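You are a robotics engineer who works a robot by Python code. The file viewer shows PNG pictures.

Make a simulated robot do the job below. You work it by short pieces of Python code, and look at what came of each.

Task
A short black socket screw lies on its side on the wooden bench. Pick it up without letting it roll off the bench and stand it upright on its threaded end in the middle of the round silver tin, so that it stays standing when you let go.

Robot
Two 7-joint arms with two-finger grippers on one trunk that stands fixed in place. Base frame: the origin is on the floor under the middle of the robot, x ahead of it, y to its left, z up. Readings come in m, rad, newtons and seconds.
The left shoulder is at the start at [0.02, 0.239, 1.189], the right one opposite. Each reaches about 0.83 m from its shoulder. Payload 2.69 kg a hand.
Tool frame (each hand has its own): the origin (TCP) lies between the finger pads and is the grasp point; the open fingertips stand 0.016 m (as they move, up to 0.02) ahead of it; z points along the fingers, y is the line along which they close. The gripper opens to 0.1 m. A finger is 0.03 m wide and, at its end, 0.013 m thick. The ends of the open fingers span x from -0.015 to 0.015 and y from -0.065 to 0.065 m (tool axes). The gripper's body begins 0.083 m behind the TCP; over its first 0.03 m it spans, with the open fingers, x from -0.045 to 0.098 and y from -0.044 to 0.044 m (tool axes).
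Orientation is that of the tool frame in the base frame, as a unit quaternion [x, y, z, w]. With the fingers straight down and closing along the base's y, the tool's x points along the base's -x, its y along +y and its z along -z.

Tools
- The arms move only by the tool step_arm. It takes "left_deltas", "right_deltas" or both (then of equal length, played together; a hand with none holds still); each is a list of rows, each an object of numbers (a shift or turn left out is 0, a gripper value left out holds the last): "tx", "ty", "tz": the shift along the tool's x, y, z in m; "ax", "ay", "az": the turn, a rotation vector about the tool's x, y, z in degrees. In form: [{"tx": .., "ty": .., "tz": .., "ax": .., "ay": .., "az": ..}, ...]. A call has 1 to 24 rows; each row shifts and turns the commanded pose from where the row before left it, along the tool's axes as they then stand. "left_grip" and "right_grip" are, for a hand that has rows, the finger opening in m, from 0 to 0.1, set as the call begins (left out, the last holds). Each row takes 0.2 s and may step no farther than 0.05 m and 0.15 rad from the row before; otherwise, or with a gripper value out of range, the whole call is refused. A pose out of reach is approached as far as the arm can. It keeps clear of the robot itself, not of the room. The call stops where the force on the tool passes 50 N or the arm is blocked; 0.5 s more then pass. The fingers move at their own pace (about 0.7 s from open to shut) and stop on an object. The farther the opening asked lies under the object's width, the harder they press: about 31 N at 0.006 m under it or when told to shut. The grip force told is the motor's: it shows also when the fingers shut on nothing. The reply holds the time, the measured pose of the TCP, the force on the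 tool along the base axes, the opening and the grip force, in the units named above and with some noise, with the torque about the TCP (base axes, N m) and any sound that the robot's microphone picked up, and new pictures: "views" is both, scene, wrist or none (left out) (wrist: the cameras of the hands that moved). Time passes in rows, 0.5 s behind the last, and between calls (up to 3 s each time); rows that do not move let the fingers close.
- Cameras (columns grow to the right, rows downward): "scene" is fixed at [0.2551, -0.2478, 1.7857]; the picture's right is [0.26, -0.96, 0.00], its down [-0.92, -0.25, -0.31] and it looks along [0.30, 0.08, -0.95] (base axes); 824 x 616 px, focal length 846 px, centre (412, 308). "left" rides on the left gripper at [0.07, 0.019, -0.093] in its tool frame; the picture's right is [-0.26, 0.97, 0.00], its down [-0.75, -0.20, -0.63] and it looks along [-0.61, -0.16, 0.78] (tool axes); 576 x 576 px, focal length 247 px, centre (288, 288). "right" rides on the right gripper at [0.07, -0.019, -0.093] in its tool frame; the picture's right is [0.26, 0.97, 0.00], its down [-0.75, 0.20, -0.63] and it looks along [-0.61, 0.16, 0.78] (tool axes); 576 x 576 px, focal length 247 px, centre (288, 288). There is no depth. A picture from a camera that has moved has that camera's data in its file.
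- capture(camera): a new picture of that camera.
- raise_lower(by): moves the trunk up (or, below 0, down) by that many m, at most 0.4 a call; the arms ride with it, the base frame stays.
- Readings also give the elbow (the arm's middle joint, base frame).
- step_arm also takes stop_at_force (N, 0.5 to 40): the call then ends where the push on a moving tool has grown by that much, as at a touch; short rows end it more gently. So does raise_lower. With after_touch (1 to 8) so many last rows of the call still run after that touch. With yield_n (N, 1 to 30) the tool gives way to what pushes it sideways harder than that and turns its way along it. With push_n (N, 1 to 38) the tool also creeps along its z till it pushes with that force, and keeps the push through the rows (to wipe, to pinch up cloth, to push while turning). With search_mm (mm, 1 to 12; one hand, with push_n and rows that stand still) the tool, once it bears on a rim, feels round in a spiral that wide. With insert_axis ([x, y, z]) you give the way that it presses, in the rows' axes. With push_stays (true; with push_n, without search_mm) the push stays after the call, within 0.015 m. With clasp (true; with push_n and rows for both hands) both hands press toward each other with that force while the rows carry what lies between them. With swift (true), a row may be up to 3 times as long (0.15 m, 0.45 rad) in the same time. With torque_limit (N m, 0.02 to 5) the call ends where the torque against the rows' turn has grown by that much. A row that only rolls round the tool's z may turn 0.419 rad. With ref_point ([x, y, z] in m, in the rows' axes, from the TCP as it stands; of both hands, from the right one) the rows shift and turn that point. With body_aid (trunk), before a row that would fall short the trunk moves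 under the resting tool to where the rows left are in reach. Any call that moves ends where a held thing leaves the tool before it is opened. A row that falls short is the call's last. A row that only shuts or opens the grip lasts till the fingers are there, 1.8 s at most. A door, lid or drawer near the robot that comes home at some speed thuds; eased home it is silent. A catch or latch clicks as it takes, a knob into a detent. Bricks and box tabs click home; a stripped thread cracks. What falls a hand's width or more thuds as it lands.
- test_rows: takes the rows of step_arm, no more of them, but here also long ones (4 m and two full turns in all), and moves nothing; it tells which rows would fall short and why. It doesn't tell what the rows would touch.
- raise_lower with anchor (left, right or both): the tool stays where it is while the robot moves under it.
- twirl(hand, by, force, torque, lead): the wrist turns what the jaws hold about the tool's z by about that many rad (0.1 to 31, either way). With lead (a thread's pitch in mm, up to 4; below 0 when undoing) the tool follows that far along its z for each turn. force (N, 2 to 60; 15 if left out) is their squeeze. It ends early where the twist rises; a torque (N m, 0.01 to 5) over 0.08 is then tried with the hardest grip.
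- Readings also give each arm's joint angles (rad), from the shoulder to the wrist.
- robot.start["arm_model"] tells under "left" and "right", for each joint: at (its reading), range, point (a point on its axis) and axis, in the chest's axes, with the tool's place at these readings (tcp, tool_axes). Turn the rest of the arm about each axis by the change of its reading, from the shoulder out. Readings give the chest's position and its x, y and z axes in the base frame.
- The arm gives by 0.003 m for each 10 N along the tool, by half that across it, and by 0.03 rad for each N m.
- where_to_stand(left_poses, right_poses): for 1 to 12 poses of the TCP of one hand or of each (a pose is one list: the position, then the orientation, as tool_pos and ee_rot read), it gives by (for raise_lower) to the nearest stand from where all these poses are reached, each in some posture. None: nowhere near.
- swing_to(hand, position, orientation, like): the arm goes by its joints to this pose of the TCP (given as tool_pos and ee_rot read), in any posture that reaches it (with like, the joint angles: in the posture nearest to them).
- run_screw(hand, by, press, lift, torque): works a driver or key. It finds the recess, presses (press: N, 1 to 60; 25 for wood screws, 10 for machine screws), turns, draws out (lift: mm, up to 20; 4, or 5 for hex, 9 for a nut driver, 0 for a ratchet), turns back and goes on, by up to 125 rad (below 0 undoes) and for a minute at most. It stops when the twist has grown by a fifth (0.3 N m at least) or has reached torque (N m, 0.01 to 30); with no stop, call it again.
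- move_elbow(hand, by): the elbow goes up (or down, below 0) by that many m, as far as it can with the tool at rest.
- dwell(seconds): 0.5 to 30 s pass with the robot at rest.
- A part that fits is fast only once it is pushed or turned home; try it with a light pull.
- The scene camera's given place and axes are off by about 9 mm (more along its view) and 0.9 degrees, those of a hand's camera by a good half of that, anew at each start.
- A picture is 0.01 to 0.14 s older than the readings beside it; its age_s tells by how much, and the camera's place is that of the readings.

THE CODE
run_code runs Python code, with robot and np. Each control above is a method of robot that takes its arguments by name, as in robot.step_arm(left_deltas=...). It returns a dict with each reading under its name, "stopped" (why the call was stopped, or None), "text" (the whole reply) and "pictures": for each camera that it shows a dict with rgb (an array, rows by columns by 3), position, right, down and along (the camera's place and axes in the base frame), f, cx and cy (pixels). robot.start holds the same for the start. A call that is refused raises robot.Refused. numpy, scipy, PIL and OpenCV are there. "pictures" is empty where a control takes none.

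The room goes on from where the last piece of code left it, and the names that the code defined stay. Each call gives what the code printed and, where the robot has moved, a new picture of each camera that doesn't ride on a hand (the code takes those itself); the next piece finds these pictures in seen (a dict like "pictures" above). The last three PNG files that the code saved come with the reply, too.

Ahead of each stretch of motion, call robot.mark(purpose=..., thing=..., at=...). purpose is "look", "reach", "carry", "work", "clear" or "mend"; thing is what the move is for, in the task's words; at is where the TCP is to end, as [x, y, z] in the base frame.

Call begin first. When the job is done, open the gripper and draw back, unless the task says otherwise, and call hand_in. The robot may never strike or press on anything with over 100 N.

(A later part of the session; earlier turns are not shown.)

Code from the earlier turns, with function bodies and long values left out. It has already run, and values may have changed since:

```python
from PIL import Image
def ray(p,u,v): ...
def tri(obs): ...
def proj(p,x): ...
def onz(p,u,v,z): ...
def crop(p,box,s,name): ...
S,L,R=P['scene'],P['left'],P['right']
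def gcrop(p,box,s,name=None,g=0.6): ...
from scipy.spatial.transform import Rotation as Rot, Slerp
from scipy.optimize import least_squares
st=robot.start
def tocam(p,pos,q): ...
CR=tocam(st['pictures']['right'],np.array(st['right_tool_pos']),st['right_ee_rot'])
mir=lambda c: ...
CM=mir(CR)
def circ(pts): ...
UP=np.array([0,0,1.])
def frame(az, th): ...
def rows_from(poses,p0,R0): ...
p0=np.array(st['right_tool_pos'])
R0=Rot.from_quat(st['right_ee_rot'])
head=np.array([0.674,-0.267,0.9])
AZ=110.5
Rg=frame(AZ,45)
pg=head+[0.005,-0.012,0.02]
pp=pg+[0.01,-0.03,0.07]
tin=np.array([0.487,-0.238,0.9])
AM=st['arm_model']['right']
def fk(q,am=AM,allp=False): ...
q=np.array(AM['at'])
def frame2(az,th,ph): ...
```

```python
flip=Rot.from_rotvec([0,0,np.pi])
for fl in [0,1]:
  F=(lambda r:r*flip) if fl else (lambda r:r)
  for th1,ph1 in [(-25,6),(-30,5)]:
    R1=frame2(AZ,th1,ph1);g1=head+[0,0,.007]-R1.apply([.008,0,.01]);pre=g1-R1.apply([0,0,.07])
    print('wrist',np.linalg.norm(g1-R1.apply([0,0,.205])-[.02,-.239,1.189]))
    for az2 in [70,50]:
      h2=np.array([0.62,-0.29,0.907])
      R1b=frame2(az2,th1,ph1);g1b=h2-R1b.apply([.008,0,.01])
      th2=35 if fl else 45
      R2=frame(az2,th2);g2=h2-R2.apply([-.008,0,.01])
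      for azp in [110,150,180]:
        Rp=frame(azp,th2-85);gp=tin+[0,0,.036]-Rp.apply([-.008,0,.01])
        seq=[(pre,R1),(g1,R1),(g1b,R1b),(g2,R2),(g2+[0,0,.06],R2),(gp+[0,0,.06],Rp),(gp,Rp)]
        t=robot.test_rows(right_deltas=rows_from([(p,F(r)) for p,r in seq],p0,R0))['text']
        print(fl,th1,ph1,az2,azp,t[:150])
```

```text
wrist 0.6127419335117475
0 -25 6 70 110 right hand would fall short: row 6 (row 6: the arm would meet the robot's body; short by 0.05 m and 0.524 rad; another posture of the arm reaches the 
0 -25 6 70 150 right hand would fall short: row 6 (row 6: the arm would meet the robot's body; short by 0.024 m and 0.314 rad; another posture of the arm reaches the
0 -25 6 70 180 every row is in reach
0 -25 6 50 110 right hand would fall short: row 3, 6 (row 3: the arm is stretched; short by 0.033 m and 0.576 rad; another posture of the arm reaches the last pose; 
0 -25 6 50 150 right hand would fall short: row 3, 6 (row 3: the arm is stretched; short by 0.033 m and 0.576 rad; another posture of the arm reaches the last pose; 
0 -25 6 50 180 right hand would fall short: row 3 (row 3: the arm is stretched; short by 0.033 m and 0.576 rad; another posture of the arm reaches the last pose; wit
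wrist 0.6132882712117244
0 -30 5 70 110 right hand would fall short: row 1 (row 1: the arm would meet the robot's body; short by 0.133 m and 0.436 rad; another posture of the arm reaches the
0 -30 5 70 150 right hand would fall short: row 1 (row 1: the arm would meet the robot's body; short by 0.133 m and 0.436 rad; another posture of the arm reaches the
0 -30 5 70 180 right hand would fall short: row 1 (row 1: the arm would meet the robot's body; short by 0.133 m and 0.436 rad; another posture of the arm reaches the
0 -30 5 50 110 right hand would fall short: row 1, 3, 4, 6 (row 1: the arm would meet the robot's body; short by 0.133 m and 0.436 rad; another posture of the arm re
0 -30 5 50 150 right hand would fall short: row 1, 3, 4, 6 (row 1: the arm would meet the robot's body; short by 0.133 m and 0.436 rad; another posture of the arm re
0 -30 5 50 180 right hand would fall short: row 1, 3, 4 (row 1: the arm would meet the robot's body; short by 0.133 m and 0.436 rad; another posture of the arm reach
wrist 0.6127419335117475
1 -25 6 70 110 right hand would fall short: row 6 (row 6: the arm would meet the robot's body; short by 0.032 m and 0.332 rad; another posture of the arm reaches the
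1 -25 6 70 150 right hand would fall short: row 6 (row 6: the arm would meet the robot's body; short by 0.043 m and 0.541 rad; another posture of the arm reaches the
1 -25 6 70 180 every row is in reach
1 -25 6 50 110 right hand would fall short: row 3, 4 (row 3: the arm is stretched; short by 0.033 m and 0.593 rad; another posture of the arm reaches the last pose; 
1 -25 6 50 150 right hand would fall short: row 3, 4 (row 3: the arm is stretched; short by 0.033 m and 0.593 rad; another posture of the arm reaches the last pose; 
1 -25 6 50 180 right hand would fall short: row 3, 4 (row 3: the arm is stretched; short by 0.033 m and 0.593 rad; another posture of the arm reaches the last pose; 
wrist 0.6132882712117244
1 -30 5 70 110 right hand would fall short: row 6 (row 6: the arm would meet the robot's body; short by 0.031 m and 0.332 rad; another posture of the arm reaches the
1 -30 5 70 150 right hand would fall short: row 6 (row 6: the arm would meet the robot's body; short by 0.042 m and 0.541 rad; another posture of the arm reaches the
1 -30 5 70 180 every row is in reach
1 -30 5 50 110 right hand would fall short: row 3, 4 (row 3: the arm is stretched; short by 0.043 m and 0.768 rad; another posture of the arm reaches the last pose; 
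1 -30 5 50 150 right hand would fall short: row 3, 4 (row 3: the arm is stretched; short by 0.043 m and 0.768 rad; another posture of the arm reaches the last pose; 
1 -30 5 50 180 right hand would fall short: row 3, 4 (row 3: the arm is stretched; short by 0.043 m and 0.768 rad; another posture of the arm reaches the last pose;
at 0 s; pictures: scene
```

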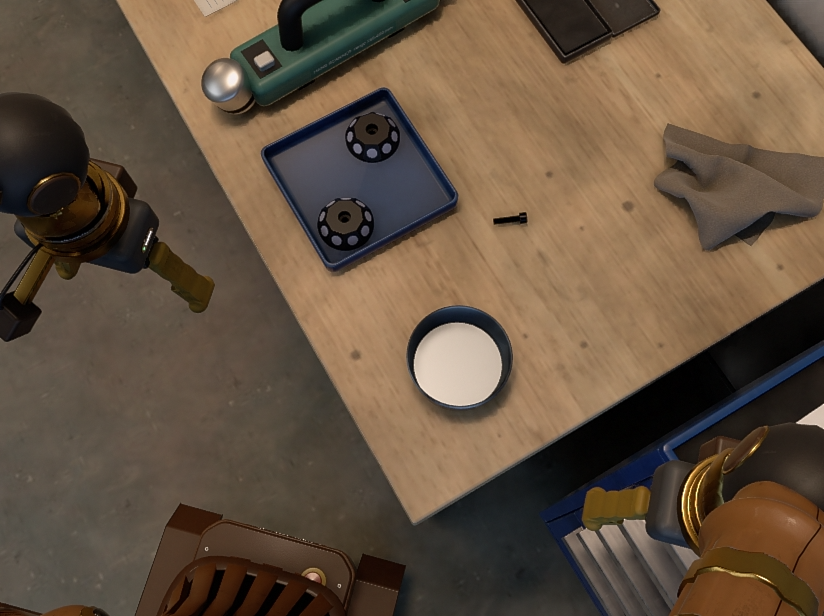

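```python
print('cart',tri([(S,660,448),(R,246,249)]))
print('cloth',tri([(S,705,250),(R,245,358)]),tri([(S,668,125),(R,241,375)]))
for n,u in dict(corner=(414,524),edgeR=(824,279),edgeL=(117,0),cloth1=(655,183),cloth2=(705,250),tray=(458,203),tray2=(333,270),knob=(346,222),knob2=(372,135)).items():
    print(n,onz(S,*u,0.9))
R1=frame2(AZ,-28,6)*flip
g1=head+[0,0,.007]-R1.apply([-.008,0,.01]);pre=g1-R1.apply([0,0,.07])
print(g1,pre,'wrist',np.linalg.norm(g1-R1.apply([0,0,.205])-[.02,-.239,1.189]))
for az2,h2 in [(80,(0.60,-0.28)),(75,(0.605,-0.28)),(85,(0.60,-0.27))]:
    h2=np.array([*h2,.907])
    R1b=frame2(az2,-28,6)*flip;g1b=h2-R1b.apply([-.008,0,.01])
    R2=frame(az2,38)*flip;g2=h2-R2.apply([.008,0,.01])
    print([np.linalg.norm(g-r.apply([0,0,.205])-[.02,-.239,1.189]) for g,r in[(g1b,R1b),(g2,R2)]],g2+R2.apply([.098,-.019,-.083]))
    for azp in [170,180,195,210]:
        Rp=frame(azp,38-85)*flip;gp=tin+[0,0,.036]-Rp.apply([.008,0,.01])
        seq=[(pre,R1),(g1,R1),(g1b,R1b),(g2,R2),(g2+[0,0,.06],R2),(gp+[0,0,.06],Rp),(gp,Rp)]
        print(az2,azp,robot.test_rows(right_deltas=rows_from(seq,p0,R0))['text'][:150])
```

```text
cart (array([ 0.449 , -0.4539,  0.9368]), [array([ 1.5, -0.4]), array([ 1. , -0.4])])
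cloth (array([ 0.64  , -0.435 ,  0.9866]), [array([-15.4,   3.4]), array([-8.5,  3.4])]) (array([ 0.8558, -0.4101,  0.8735]), [array([ 1.6, -0.2]), array([ 0.7, -0.2])])
corner [ 0.3144 -0.2338  0.9   ]
edgeR [ 0.6907 -0.6049  0.9   ]
edgeL [0.8313 0.2926 0.9   ]
cloth1 [ 0.7582 -0.4022  0.9   ]
cloth2 [ 0.6904 -0.4714  0.9   ]
tray [ 0.6733 -0.1884  0.9   ]
tray2 [ 0.5567 -0.0738  0.9   ]
knob [ 0.6166 -0.071   0.9   ]
knob2 [ 0.732  -0.0685  0.9   ]
[ 0.6736 -0.2697  0.9195] [ 0.656  -0.2412  0.981 ] wrist 0.6110704391609749
[np.float64(0.5858593308694099), np.float64(0.5919028205512344)] [ 0.5965 -0.4095  0.9249]
80 170 right hand would fall short: row 6 (row 6: the arm would meet the robot's body; short by 0.016 m and 0.227 rad; another posture of the arm reaches the
80 180 every row is in reach
80 195 every row is in reach
80 210 every row is in reach
[np.float64(0.5990203340242543), np.float64(0.5858307575911431)] [ 0.5902 -0.4087  0.9249]
75 170 right hand would fall short: row 6 (row 6: the arm would meet the robot's body; short by 0.017 m and 0.262 rad; another posture of the arm reaches the
75 180 every row is in reach
75 195 every row is in reach
75 210 every row is in reach
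[np.float64(0.5786077638779333), np.float64(0.5999025401660302)] [ 0.6078 -0.3993  0.9249]
85 170 every row is in reach
85 180 every row is in reach
85 195 every row is in reach
85 210 every row is in reach
at 0 s; pictures: scene
```

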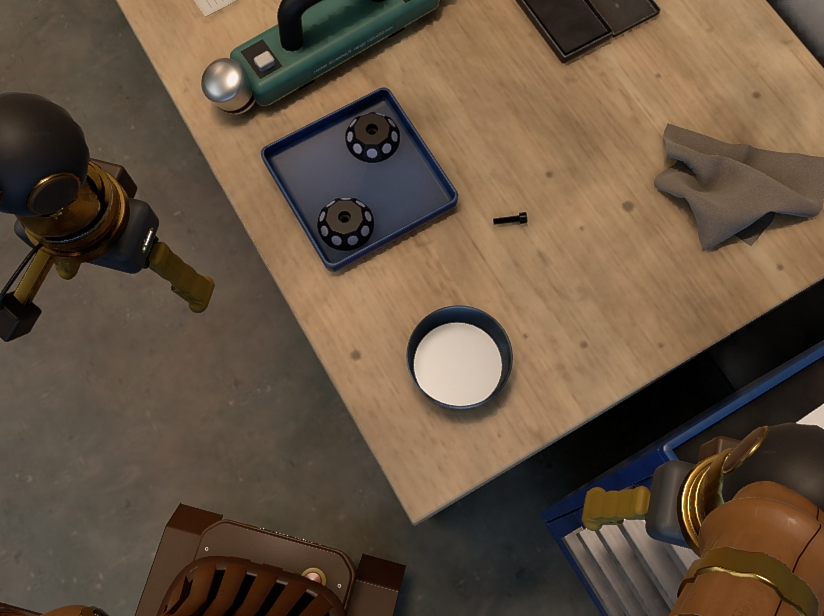

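```python
cmd=[p0.copy(),R0]
LOG=[]
def path(p1,R1_,n,pa=None,Ra=None,ease=True):
    pa=cmd[0] if pa is None else pa;Ra=cmd[1] if Ra is None else Ra
    t=np.arange(1,n+1)/n
    if ease: t=0.5*t+0.5*(3*t**2-2*t**3)
    sl=Slerp([0,1],Rot.concatenate([Ra,R1_]))
    return [(pa+(p1-pa)*u,sl(min(u,1))) for u in t]
def play(poses,**kw):
    r=robot.step_arm(right_deltas=rows_from(poses,*cmd),**kw)
    cmd[:]=[np.array(poses[-1][0]),poses[-1][1]]
    pm=np.array(r['right_tool_pos']);Rm=Rot.from_quat(r['right_ee_rot'])
    print('stopped',r['stopped'],'pos',pm,'err mm',(pm-cmd[0])*1e3,'rot err',(Rm*cmd[1].inv()).as_rotvec(degrees=True))
    print('F',r['right_force'],'T',r['right_wrist_torque'],'w',r['right_width'],r['right_finger_force'],'q',r['right_joint angles'],'chest',r['chest position'])
    print(r['text'].split('\n')[-1])
    LOG.append(r);return r
def snap(c='right'):
    return robot.capture(camera=c)['pictures'][c]
robot.mark(purpose='reach',thing='black socket screw',at=[float(v) for v in g1])
r=play(path(pre,R1,19),right_grip=0.03)
A=snap();gcrop(A,(0,0,576,576),2,'r.png',.8)
print({k:v for k,v in A.items() if k!='rgb'})
```

```text
stopped None pos [ 0.6529 -0.2398  0.9826] err mm [-3.1371  1.3602  1.6159] rot err [ 0.3195  0.3909 -0.1616]
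F [-0.5, -0.6, 0.5] T [0.0, 0.02, -0.02] w 0.0303 0.0 q [2.039, -0.131, 0.061, 1.028, -0.599, -0.88, -1.393] chest [0.0195, -0.0, 1.1879]
chest axes: [[0.9999, 0.0001, -0.0173], [-0.0001, 1.0, 0.0], [0.0173, 0.0, 0.9999]]
{'position': array([ 0.6664, -0.2548,  1.0985]), 'right': array([-0.833 , -0.5528,  0.0229]), 'down': array([-0.5394,  0.8207,  0.1888]), 'along': array([-0.1231,  0.1449, -0.9818]), 'f': 247.3, 'cx': 288.0, 'cy': 288.0, 'age_s': 0.027}
at 5 s; pictures: scene, r.png
```

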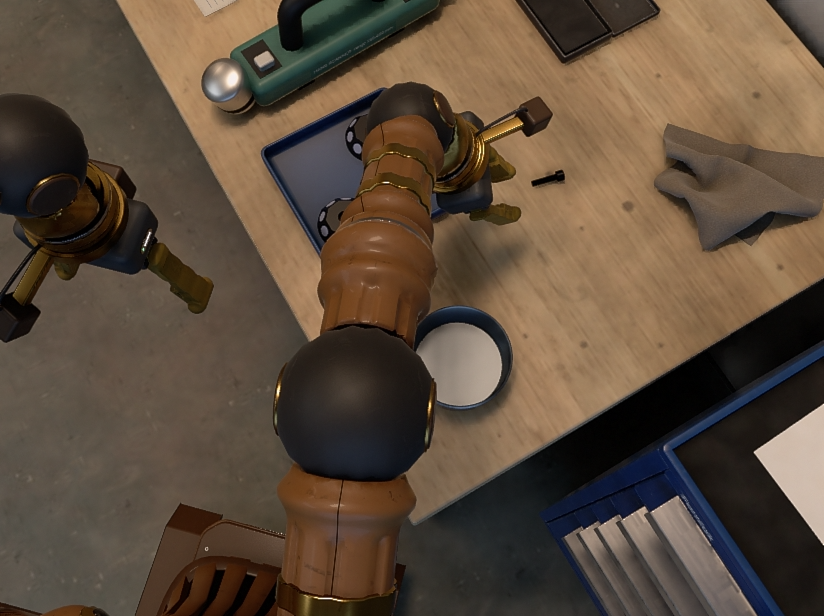

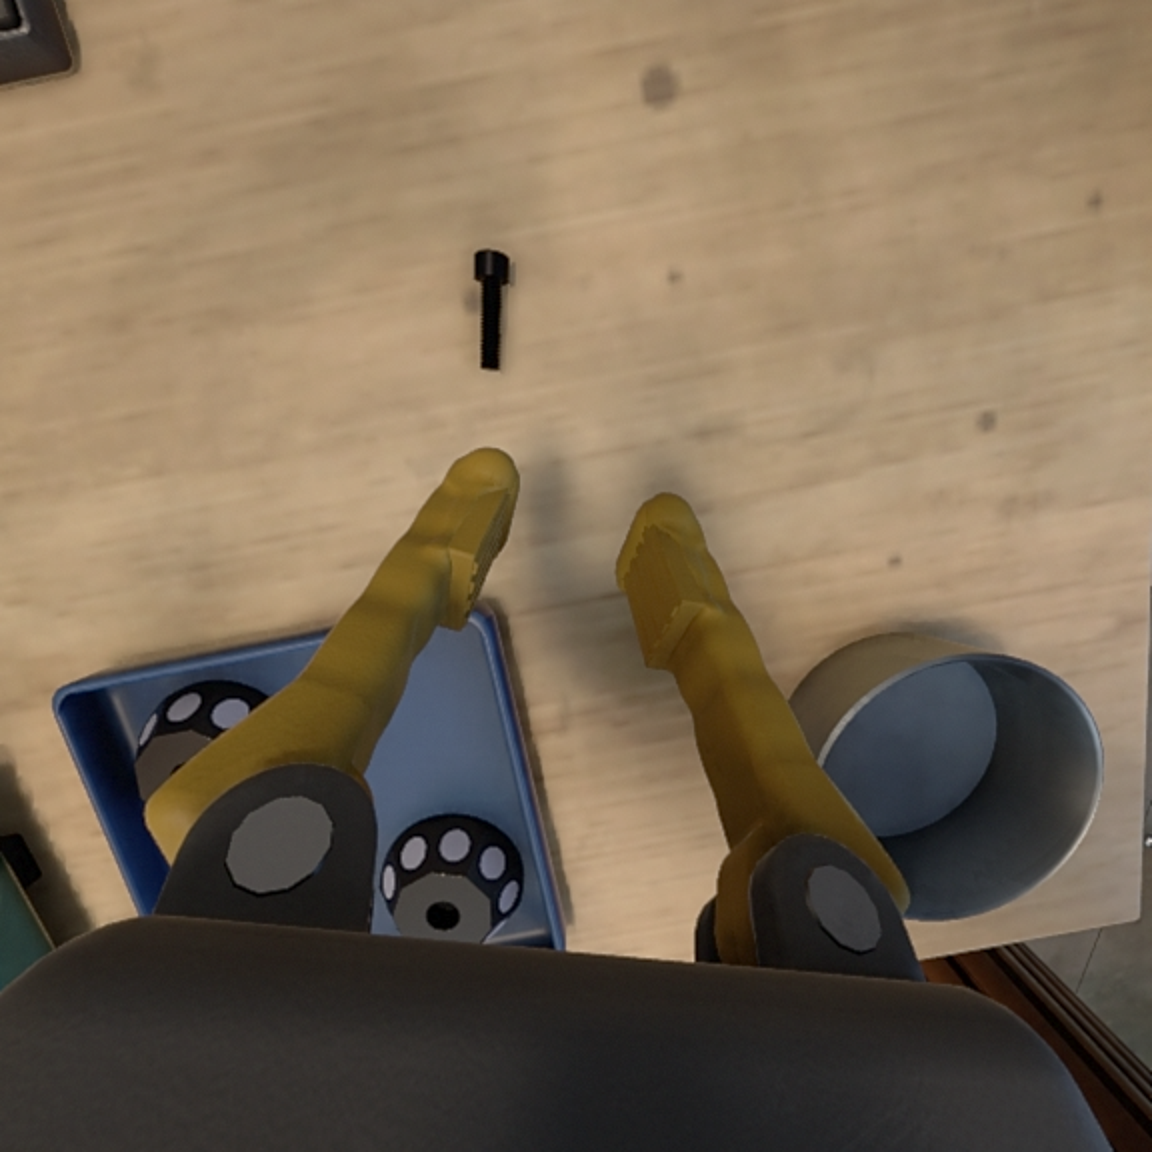

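```python
from scipy import ndimage as ndi
def blob(p,box,thr=55):
    g=p['rgb'].astype(float).mean(2)[box[1]:box[3],box[0]:box[2]]
    lab,n=ndi.label(g<thr);k=np.argmax(np.bincount(lab.ravel())[1:])+1
    v,u=np.nonzero(lab==k);return u.mean()+box[0]+.5,v.mean()+box[1]+.5,len(u)
print(blob(A,(200,80,320,210)))
for i in range(3):
    B=snap();print(blob(B,(200,80,320,210)))
S2=snap('scene');print(blob(S2,(522,150,600,200)))
a=gcrop(B,(205,115,285,195),12,g=.7);b=gcrop(S2,(525,155,573,203),20,g=.7)
c=Image.new('RGB',(1920,960));c.paste(a,(0,0));c.paste(b,(960,0));c.save('z.png')
gcrop(B,(180,210,400,350),7,'r.png')
L2=snap('left');gcrop(L2,(0,150,300,450),4,'l.png')
```

```text
(np.float64(245.82949640287768), np.float64(150.9158273381295), 695)
(np.float64(245.81914893617022), np.float64(151.1368794326241), 705)
(np.float64(245.77900552486187), np.float64(151.30939226519337), 724)
(np.float64(245.77900552486187), np.float64(151.35911602209944), 724)
(np.float64(550.5346153846153), np.float64(178.93461538461537), 260)
at 5 s; pictures: z.png, r.png, l.png
```

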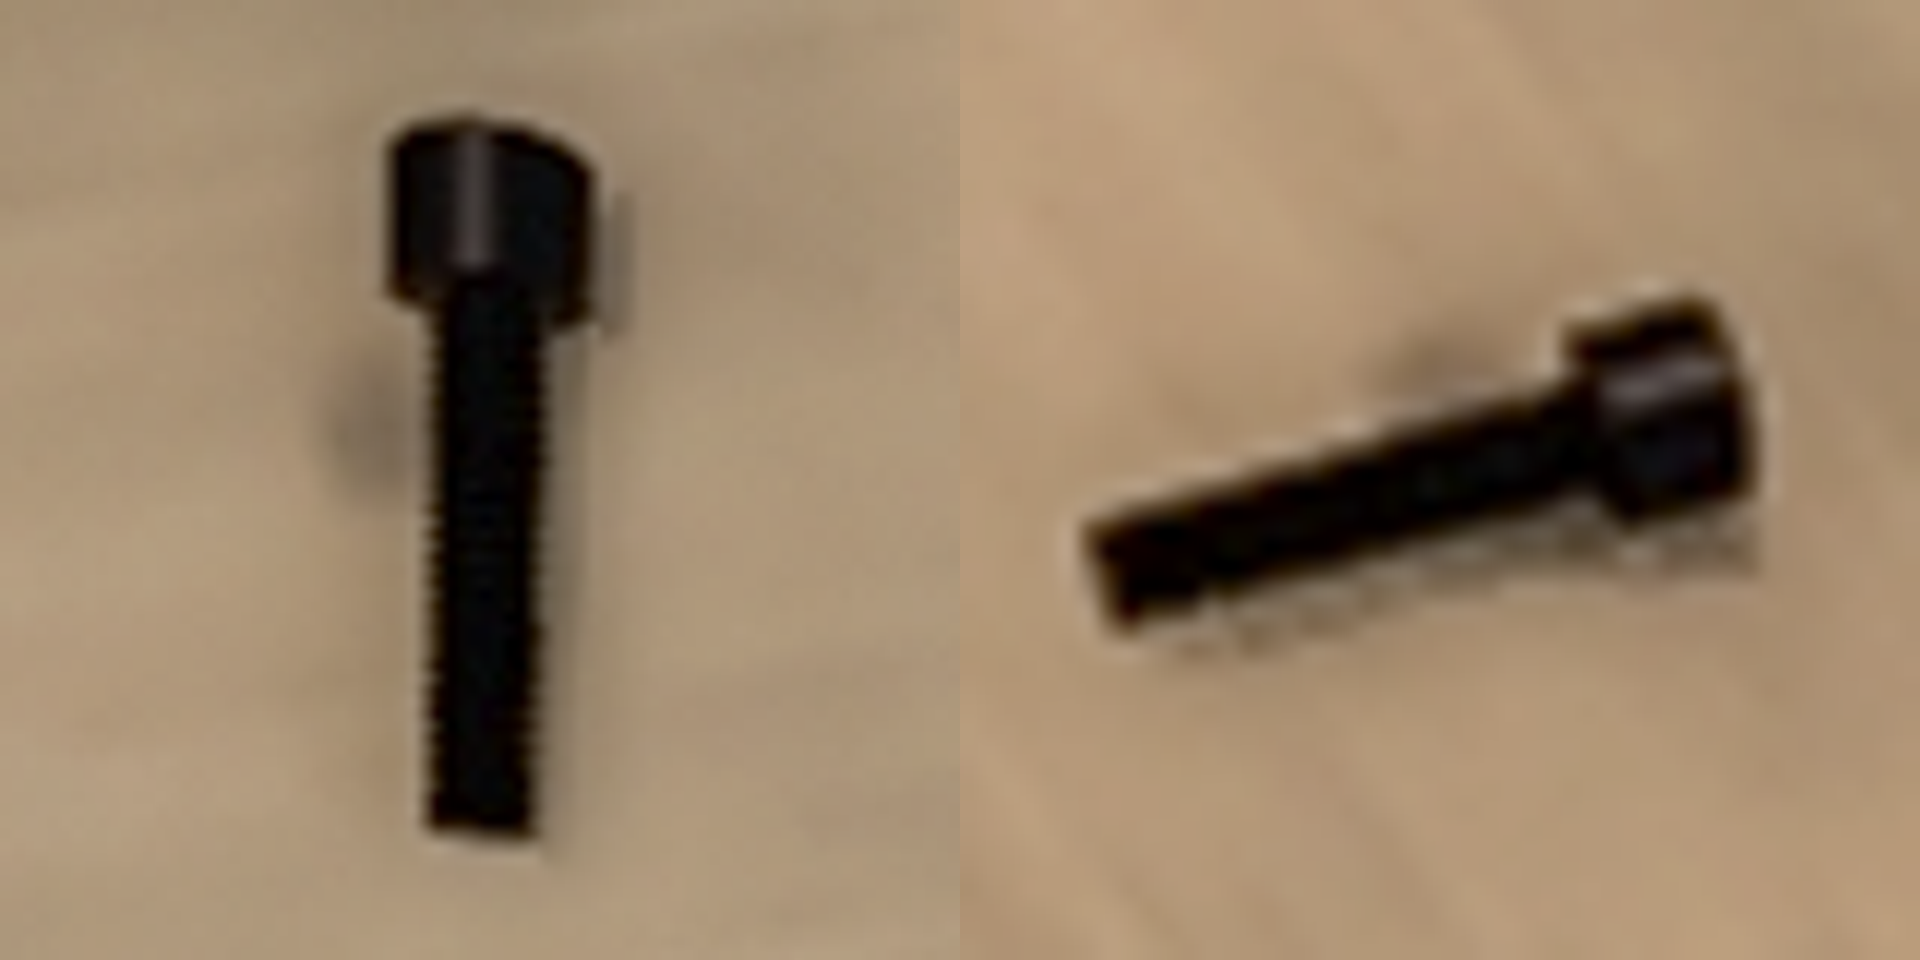

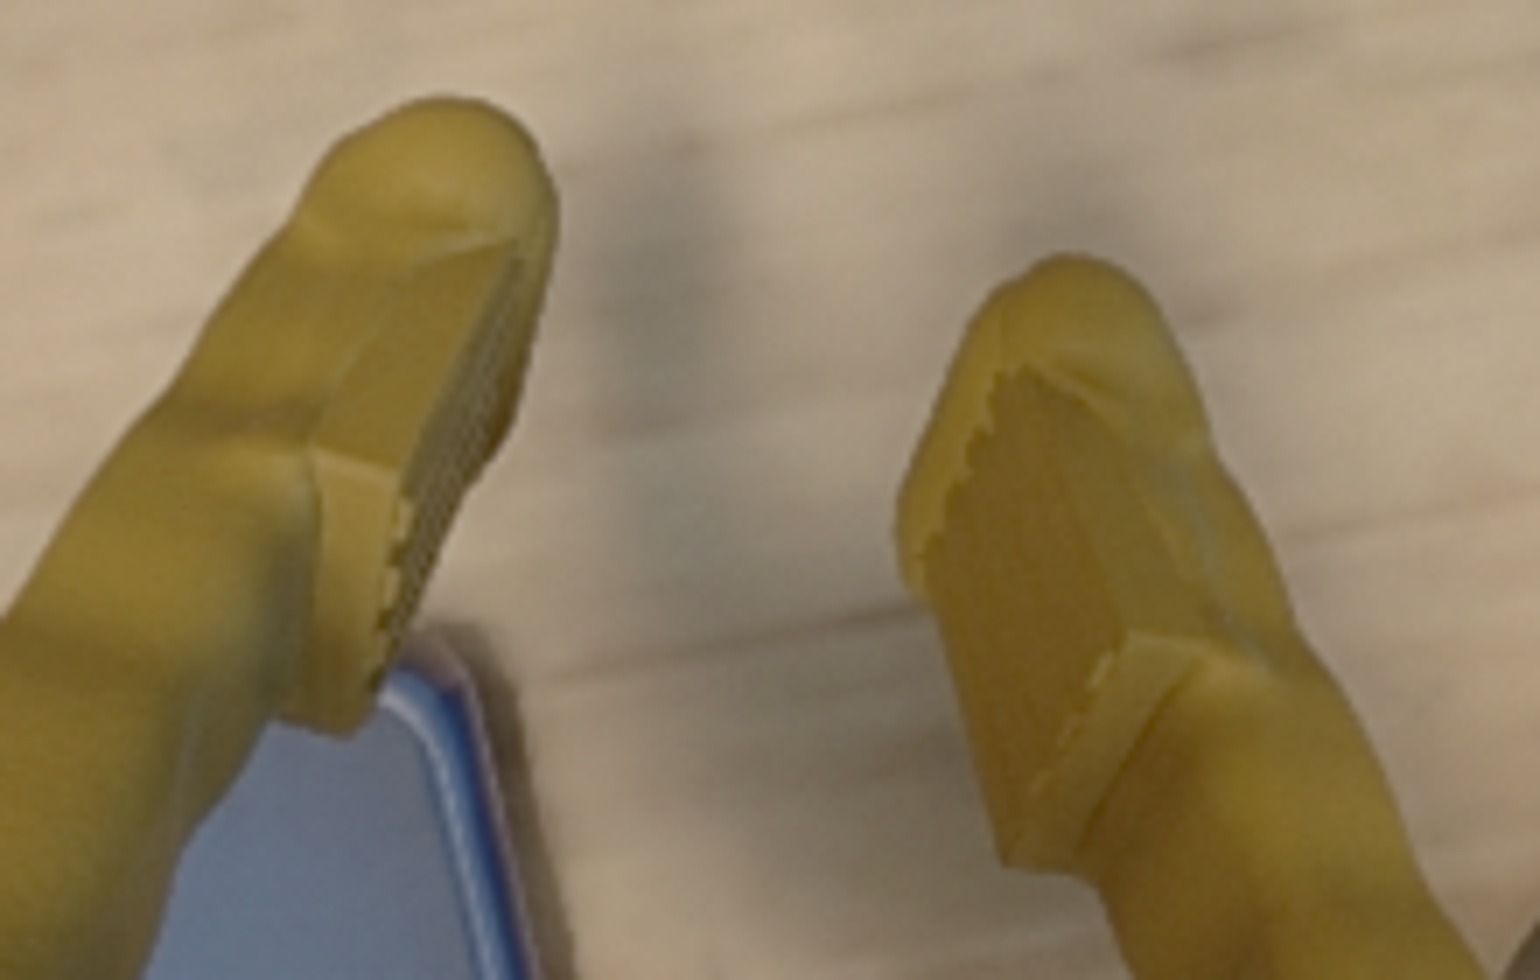

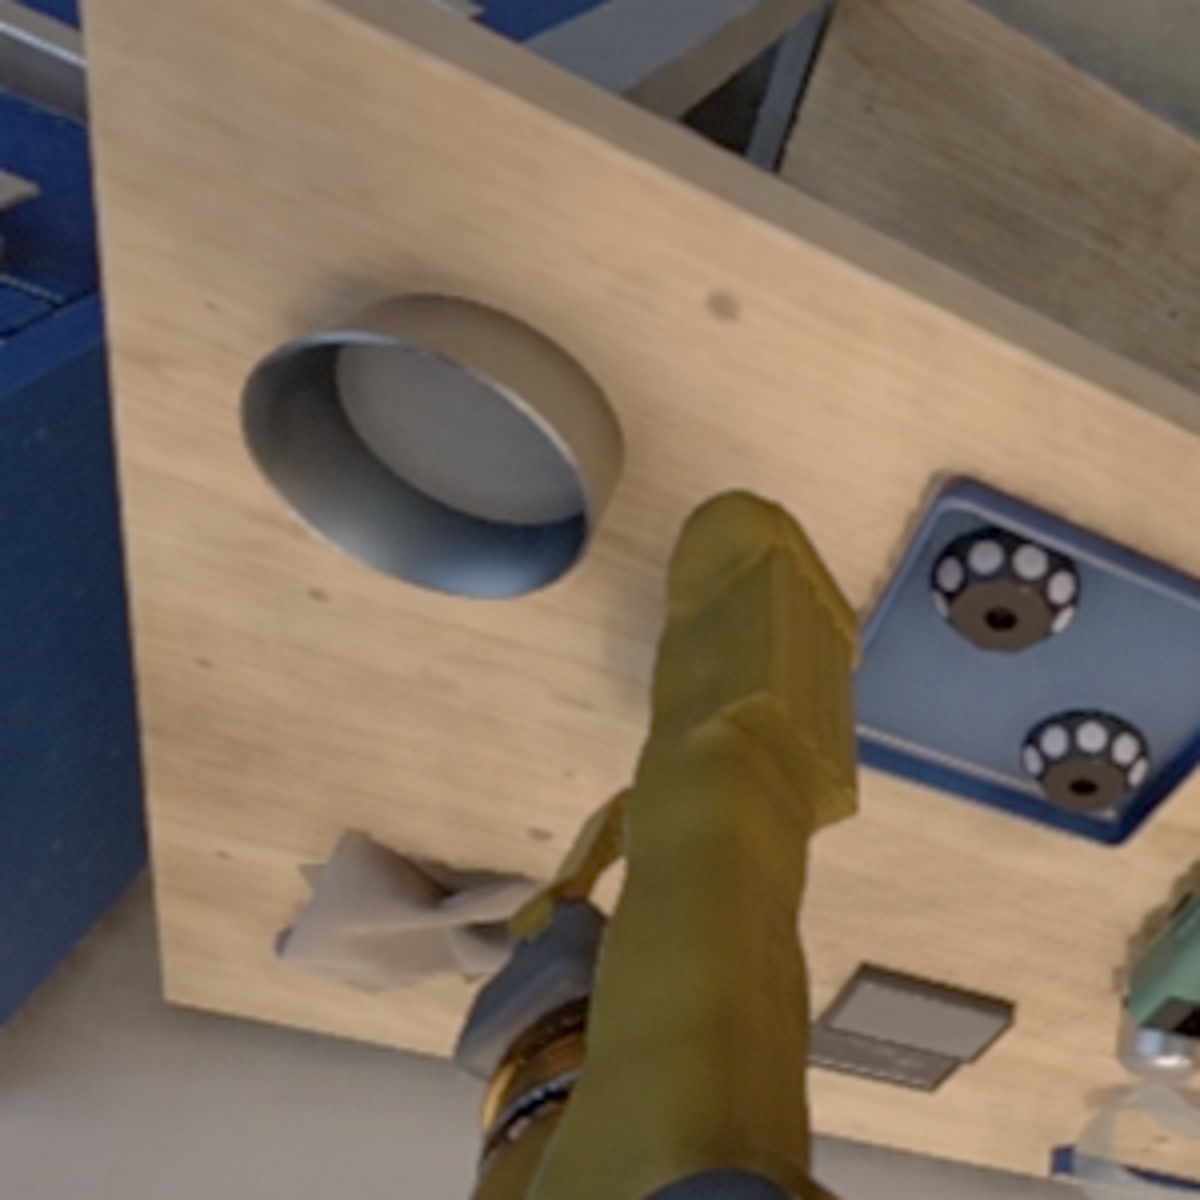

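```python
def knot(p,u,v,rad=4):
    g=p['rgb'].astype(float).mean(2)
    d=ndi.gaussian_filter(g,rad*1.5)-ndi.gaussian_filter(g,rad*.3)
    for _ in range(3):
        iu,iv=int(u),int(v);w=d[iv-rad:iv+rad+1,iu-rad:iu+rad+1];w=np.clip(w-.4*w.max(),0,None)
        V,U=np.mgrid[iv-rad:iv+rad+1,iu-rad:iu+rad+1];u,v=(w*U).sum()/w.sum()+.5,(w*V).sum()/w.sum()+.5
    return u,v
views={'S':(S,'s'),'R':(R,'r'),'B':(B,'r'),'L':(L2,'l')}
K=[{'S':(628,205,6),'R':(259.7,349,4),'B':(329.5,43,11),'L':(135,358.7,4)},
{'S':(584,345,5),'R':(288.3,291,3),'B':(493.5,210.5,6),'L':(79.5,299,3)},
{'S':(657,318,4),'R':(242,290.5,3),'B':(547,101,5),'L':(51,315.7,3)},
{'S':(525,336,3),'R':(323,295.7,3),'B':(447.5,280.5,4)},
{'S':(579,237,3),'R':(284.7,341,3),'B':(337.5,138,5),'L':(142,343.5,3)},
{'S':(355.5,355,6),'R':(427,287,4),'L':(181,226,5)}]
K=[{n:knot(views[n][0],*o) for n,o in k.items()} for k in K]
K.append({'S':(414,524.5),'R':(428.5,182),'B':(570,459.5)})
def corr(p,e):
    M=np.c_[p['right'],p['down'],p['along']];M2=M@Rot.from_rotvec(e[3:]).as_matrix()
    q=dict(p);q.update(position=p['position']+M@e[:3],right=M2[:,0],down=M2[:,1],along=M2[:,2]);return q
def BA(extra=None,nx=0,x0e=[]):
    def res(x):
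        E={'s':x[0:6],'r':x[6:12],'l':x[12:18]};z=x[18];out=[]
        for k,e in E.items():
            f=1 if k=='s' else .55
            out+=list(e[:3]/(.006*f))+list(e[3:]/(.009*f))
        for i,k in enumerate(K):
            X=np.r_[x[19+2*i:21+2*i],z]
            for n,o in k.items():
                out+=list((proj(corr(views[n][0],E[views[n][1]]),X)-o)/.5)
        if extra: out+=list(extra(E,z,x[19+2*len(K):]))
        return np.array(out)
    x0=np.r_[np.zeros(18),.9,np.concatenate([onz(views[list(k)[0]][0],*k[list(k)[0]],.9)[:2] for k in K]),x0e]
    s=least_squares(res,x0,x_scale=.001);x=s.x
    sd=np.sqrt(np.diag(np.linalg.inv(s.jac.T@s.jac)))
    print('z',x[18],sd[18],'rms',np.sqrt(np.mean(s.fun[18:]**2)),'max',abs(s.fun[18:]).max());print(x[:18].reshape(3,6));print(sd[6:12])
    return {'s':x[0:6],'r':x[6:12],'l':x[12:18]},x[18],x[19+2*len(K):],s
E,ZT,_,s_=BA()
print(s_.fun[18:].round(1))
Bc=corr(B,E['r']);Sc=corr(S2,E['s'])
print('tip',onz(Bc,205+482/12,115+830/12,ZT+.0037),onz(Sc,525+(1105-960)/20,155+577/20,ZT+.0037))
print('head',onz(Bc,205+491/12,115+230/12,ZT+.0068),onz(Sc,525+(1663-960)/20,155+410/20,ZT+.0068))
for a,b in [((1125,635),(395,472)),((1025,368),(515,243)),((1005,862),(355,735)),((1075,345),(450,195))]:
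    a=np.array(a)/7+[180,210];b=np.array(b)/7+[180,210]
    print(tri([(CR,*a),(CM,*b)]))
```

```text
z 0.9055001610187667 0.0028487121301547427 rms 6.119310018618447 max 29.176423717956936
[[ 0.0322  0.0388 -0.0132  0.0387 -0.0293  0.0385]
 [ 0.0051 -0.0054 -0.0071 -0.0238 -0.007  -0.0052]
 [-0.0062  0.0005  0.0067 -0.0064 -0.0012  0.0009]]
[0.001  0.0017 0.0022 0.0022 0.0033 0.0032]
[ -5.8  -0.3   0.9  -3.8   0.6  -2.9  -1.4  -0.5   0.4  -6.7  -1.2   0.
   2.3   2.8  -3.   -0.9   0.6  29.2   2.    6.9 -11.4  -7.4   6.6   3.5
   1.9  -2.4  -2.   -0.6   0.7   2.9  -3.8 -19.5  -1.2  -4.5   8.3   2.5
  -5.3  -1.3   1.3   0.9   0.2   1.    1.5  -0.7   5.1  -1.5   2.   -0.5
  -0.6   4. ]
tip [ 0.71   -0.2772  0.9092] [ 0.7142 -0.2773  0.9092]
head [ 0.7261 -0.3052  0.9123] [ 0.7302 -0.3068  0.9123]
(array([ 0.0073,  0.0227, -0.012 ]), [array([ 0.2, -0.8]), array([-0.2,  0.8])])
(array([0.0091, 0.0188, 0.014 ]), [array([ 0.1, -0.5]), array([-0.1,  0.5])])
(array([-0.0137,  0.0224, -0.0129]), [array([ 0.1, -0.6]), array([-0.1,  0.6])])
(array([0.0081, 0.0241, 0.0205]), [array([ 0.1, -0.2]), array([-0. ,  0.2])])
at 5 s; pictures: none, as the robot has not moved
```

```python
K[2].pop('S')
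E,ZT,_,s_=BA()
print(s_.fun[18:].round(1))
Bc=corr(B,E['r']);Sc=corr(S2,E['s'])
print('tip',onz(Bc,205+482/12,115+830/12,ZT+.0037),onz(Sc,525+(1105-960)/20,155+577/20,ZT+.0037))
print('head',onz(Bc,205+491/12,115+230/12,ZT+.0068),onz(Sc,525+(1663-960)/20,155+410/20,ZT+.0068))
rr=LOG[-1];pm=np.array(rr['right_tool_pos']);Rm=Rot.from_quat(rr['right_ee_rot'])
CB=tocam(B,pm,rr['right_ee_rot']);print(CB)
from PIL import ImageDraw
def drawsph(im,cam,box,s,C,rad,col):
    d=ImageDraw.Draw(im)
    for c in C:
        v=c-cam['position'];v/=np.linalg.norm(v);a=np.cross(v,[.3,.5,.1]);a/=np.linalg.norm(a);b=np.cross(v,a)
        t=np.linspace(0,2*np.pi,40);pts=(proj(cam,c+rad*(np.outer(np.cos(t),a)+np.outer(np.sin(t),b)))-box[:2])*s
        d.line([tuple(x) for x in pts],fill=col,width=1)
C=np.array([[x,y,.0135] for x in(-.0085,.0085) for y in(-.0225,.0225)])
box=(180,210,400,350);im=gcrop(B,box,7);drawsph(im,corr(CB,E['r']),box,7,C,.0065,'red');drawsph(im,CB,box,7,C,.0065,'blue');im.save('r.png')
box=(460,140,560,240);im=gcrop(S2,box,10);drawsph(im,Sc,box,10,pm+Rm.apply(C),.0065,'red');im.save('z.png')
```

```text
z 0.9011265563345539 0.002847562377253732 rms 2.59377344342066 max 12.997626813249951
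[[ 0.0042  0.0066 -0.0055  0.0038 -0.0019  0.0086]
 [ 0.0006  0.0013 -0.0014 -0.0035  0.006  -0.0043]
 [-0.0016  0.0004  0.0035  0.0003 -0.001   0.005 ]]
[0.001  0.0017 0.0023 0.0023 0.0034 0.0033]
[ -0.6   7.3   0.6   0.2  -3.   -1.7   1.3   0.4  -0.1   3.3  -0.3   0.5
  -1.7  -0.8   0.5   0.6  -0.2   0.1   0.   -0.    0.2  -0.4   0.9   3.
  -0.3   0.5  -2.2  -0.2  -0.7 -13.   -0.2  -1.5   6.1   2.3  -2.7  -1.
   0.4   0.3   0.6  -0.1   0.4   0.3   0.2  -0.9   0.    0.1   0.9   0.7]
tip [ 0.7096 -0.2731  0.9048] [ 0.7147 -0.2702  0.9048]
head [ 0.726  -0.3012  0.9079] [ 0.7318 -0.2991  0.9079]
{'position': array([ 0.0696, -0.019 , -0.0929]), 'right': array([ 0.2591,  0.9658, -0.0003]), 'down': array([-0.7511,  0.2013, -0.6289]), 'along': array([-0.6073,  0.1632,  0.7776]), 'f': 247.3, 'cx': 288.0, 'cy': 288.0}
at 5 s; pictures: r.png, z.png
```

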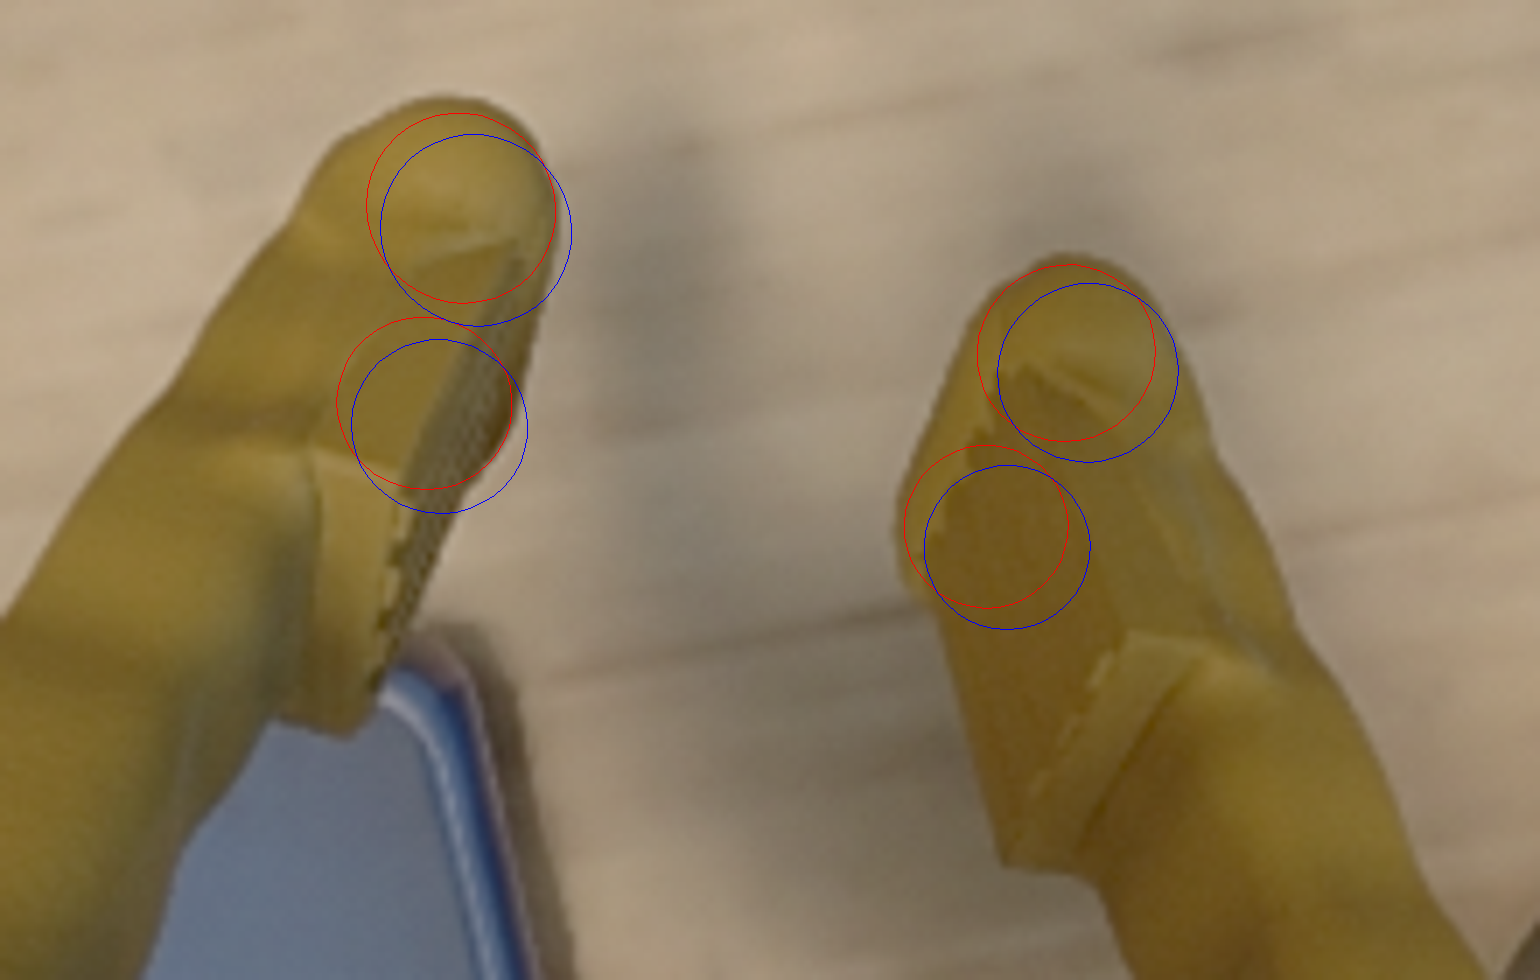

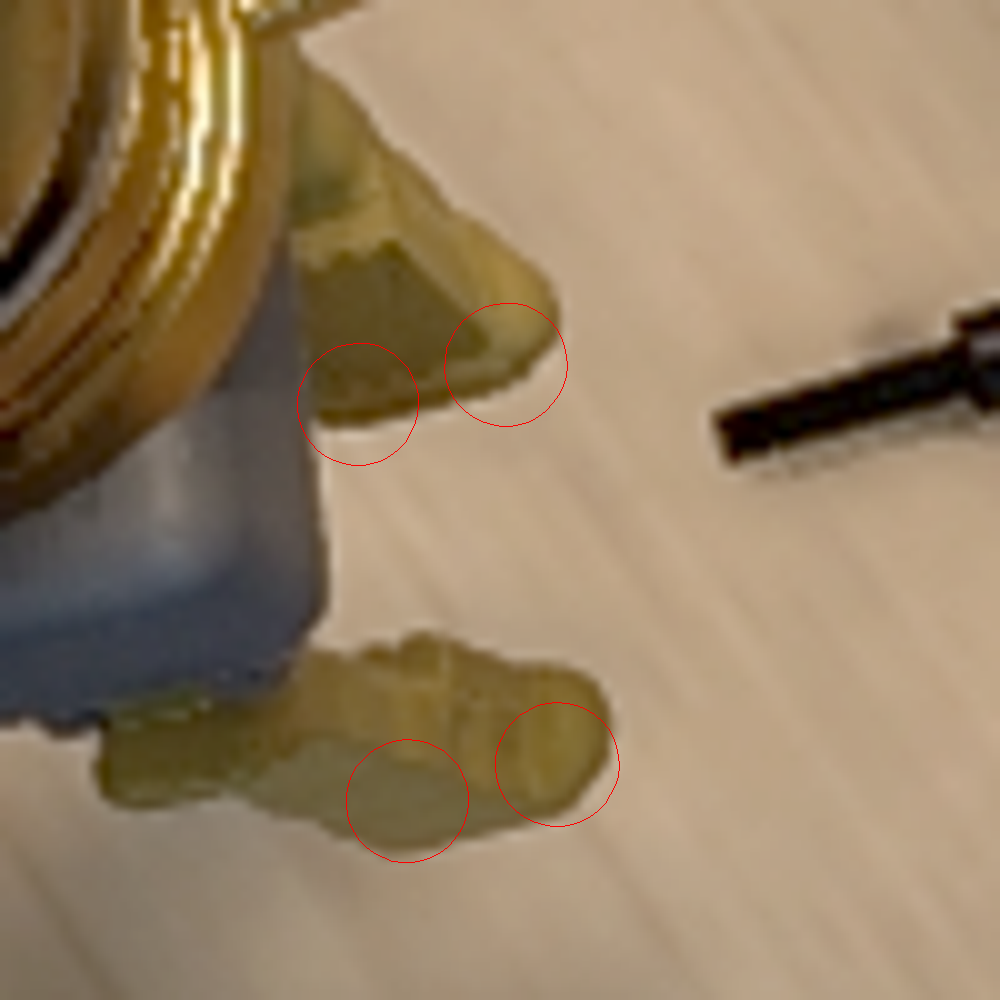

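```python
K[4].pop('S')
def extra(E,z,x):
    Bc=corr(B,E['r']);Sc=corr(S2,E['s']);out=[]
    t=np.r_[x[0:2],z+.0037];h=np.r_[x[2:4],z+.0068]
    out+=list((proj(Bc,t)-[205+482/12,115+830/12])/.5)+list((proj(Sc,t)-[525+145/20,155+577/20])/.5)
    out+=list((proj(Bc,h)-[205+491/12,115+230/12])/.5)+list((proj(Sc,h)-[525+703/20,155+410/20])/.5)
    # fingertips in scene and in hand camera
    c=np.array([[.0085,-x[4],.0126],[.0085,x[4],.0126]])
    out+=list(((proj(Sc,pm+Rm.apply(c))-np.array([[460+49.7,140+32.5],[460+54.8,140+73.5]]))/1.2).ravel())
    out+=list(((proj(corr(CB,E['r']),c)-(np.array([[456,197],[1066,347]])/7+[180,210]))/.8).ravel())
    return out
E,ZT,xe,s_=BA(extra,5,[.71,-.273,.726,-.30,.0222]);print(xe);print(s_.fun[18:].round(1))
tipP=np.r_[xe[:2],ZT+.0037];head=np.r_[xe[2:4],ZT+.0068];d=tipP-head;AZ=np.degrees(np.arctan2(d[1],d[0]));print(AZ,np.linalg.norm(d))
G1=np.array([-.0085,0,.011])
for dz in [0,0.05,0.1]:
  for th in [-45,-50]:
    for ps,ph in [(0,0),(0,5),(4,4),(5,6),(8,6),(8,9)]:
        Rr=frame2(AZ+ps,th,ph)*flip;p=head-Rr.apply(G1)+[0,0,dz]
        t=robot.test_rows(right_deltas=rows_from([(p,Rr)],*cmd))['text']
        print(dz,th,ps,ph,round(np.linalg.norm(p-Rr.apply([0,0,.205])-[.02,-.239,1.189]),3),t[:100])
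```

```text
z 0.9030184485857151 0.001312180205388475 rms 0.3023432837891774 max 0.7034314451324235
[[ 0.001   0.0004  0.0011 -0.0052  0.0029  0.0135]
 [ 0.0008  0.003  -0.0039 -0.0014  0.0057 -0.0056]
 [-0.0029  0.0006  0.001   0.0008  0.0008  0.0025]]
[0.0004 0.0004 0.0015 0.0017 0.0019 0.0029]
[ 0.7094 -0.2724  0.726  -0.3007  0.0231]
[-0.2  0.   0.5 -0.2  0.3 -0.2  0.6  0.1  0.4  0.1  0.  -0.4 -0.3  0.1
  0.1 -0.4 -0.3 -0.2 -0.3 -0.1 -0.1 -0.7  0.3  0.2  0.1 -0.3 -0.4  0.1
  0.   0.2  0.   0.1 -0.2  0.4 -0.6 -0.2 -0.4 -0.7 -0.4  0.5 -0.  -0.4
  0.   0.4  0.7  0.4 -0.1  0.2  0.3  0.1 -0.  -0.1 -0.2  0.1 -0.3 -0.1
  0.1  0.3  0.2  0.4  0.2 -0. ]
120.3127967453086 0.032983165950298654
0 -45 0 0 0.647 right hand would fall short: row 1 (row 1: the arm is stretched; short by 0.037 m and 0.122 rad; no 
0 -45 0 5 0.634 right hand would fall short: row 1 (row 1: the arm is stretched; short by 0.017 m and 0.052 rad; the
0 -45 4 4 0.628 right hand would fall short: row 1 (row 1: the arm is stretched; short by 0.004 m and 0.017 rad; ano
0 -45 5 6 0.622 every row is in reach
0 -45 8 6 0.616 every row is in reach
0 -45 8 9 0.609 every row is in reach
0 -50 0 0 0.644 right hand would fall short: row 1 (row 1: the arm is stretched; short by 0.032 m and 0.122 rad; no 
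0 -50 0 5 0.633 right hand would fall short: row 1 (row 1: the arm is stretched; short by 0.013 m and 0.052 rad; the
0 -50 4 4 0.625 every row is in reach
0 -50 5 6 0.619 every row is in reach
0 -50 8 6 0.612 every row is in reach
0 -50 8 9 0.606 every row is in reach
0.05 -45 0 0 0.639 right hand would fall short: row 1 (row 1: the arm is stretched; short by 0.024 m and 0.087 rad; no 
0.05 -45 0 5 0.627 every row is in reach
0.05 -45 4 4 0.621 every row is in reach
0.05 -45 5 6 0.614 every row is in reach
0.05 -45 8 6 0.608 every row is in reach
0.05 -45 8 9 0.601 every row is in reach
0.05 -50 0 0 0.635 right hand would fall short: row 1 (row 1: the arm is stretched; short by 0.017 m and 0.07 rad; no c
0.05 -50 0 5 0.624 every row is in reach
0.05 -50 4 4 0.617 every row is in reach
0.05 -50 5 6 0.61 every row is in reach
0.05 -50 8 6 0.603 every row is in reach
0.05 -50 8 9 0.597 every row is in reach
0.1 -45 0 0 0.636 right hand would fall short: row 1 (row 1: the arm is stretched; short by 0.021 m and 0.07 rad; no c
0.1 -45 0 5 0.623 every row is in reach
0.1 -45 4 4 0.617 every row is in reach
0.1 -45 5 6 0.61 every row is in reach
0.1 -45 8 6 0.604 every row is in reach
0.1 -45 8 9 0.597 every row is in reach
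0.1 -50 0 0 0.631 right hand would fall short: row 1 (row 1: the arm is stretched; short by 0.012 m and 0.052 rad; no 
0.1 -50 0 5 0.619 every row is in reach
0.1 -50 4 4 0.612 every row is in reach
0.1 -50 5 6 0.605 every row is in reach
0.1 -50 8 6 0.598 every row is in reach
0.1 -50 8 9 0.592 every row is in reach
at 5 s; pictures: scene
```

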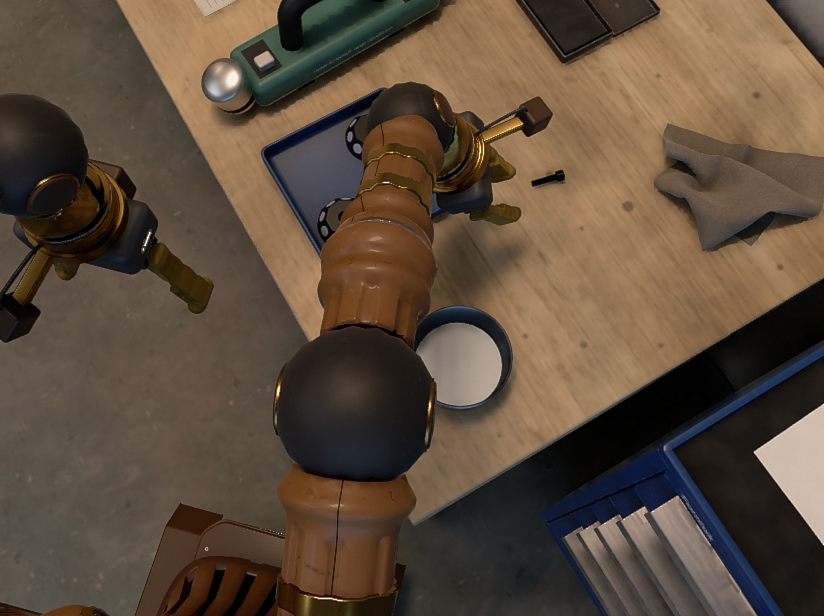

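```python
cmd[:]=[pm.copy(),Rm]
R1=frame2(AZ+7,-50,6)*flip
g1=head+[0,0,.0015]-R1.apply(G1)
robot.mark(purpose='reach',thing='black socket screw',at=[float(v) for v in g1])
hov=g1+[0,0,.016]
ps=path(hov,R1,7)
print(robot.test_rows(right_deltas=rows_from(ps+[(g1-[0,0,.005],R1)],*cmd))['text'])
r=play(ps,right_grip=0.024)
C1=snap();S3=snap('scene');gcrop(C1,(180,190,400,350),6,'r.png',.7)
print(proj(corr(C1,E['r']),head),proj(corr(C1,E['r']),tipP))
gcrop(S3,(490,130,600,230),9,'z.png')
```

```text
every row is in reach
stopped None pos [ 0.7248 -0.2997  0.94  ] err mm [ 1.7085 -0.4905 -0.8261] rot err [-0.079   0.0619 -0.1236]
F [0.7, 0.4, 0.5] T [0.02, -0.02, -0.01] w 0.0247 0.0 q [1.772, -0.197, -0.236, 0.822, -0.873, -0.63, -1.307] chest [0.0195, 0.0001, 1.1879]
chest axes: [[0.9998, 0.0001, -0.0173], [-0.0001, 1.0, 0.0], [0.0173, 0.0, 0.9998]]
[280.862  285.8429] [264.2028 338.7356]
at 8 s; pictures: scene, r.png, z.png
```

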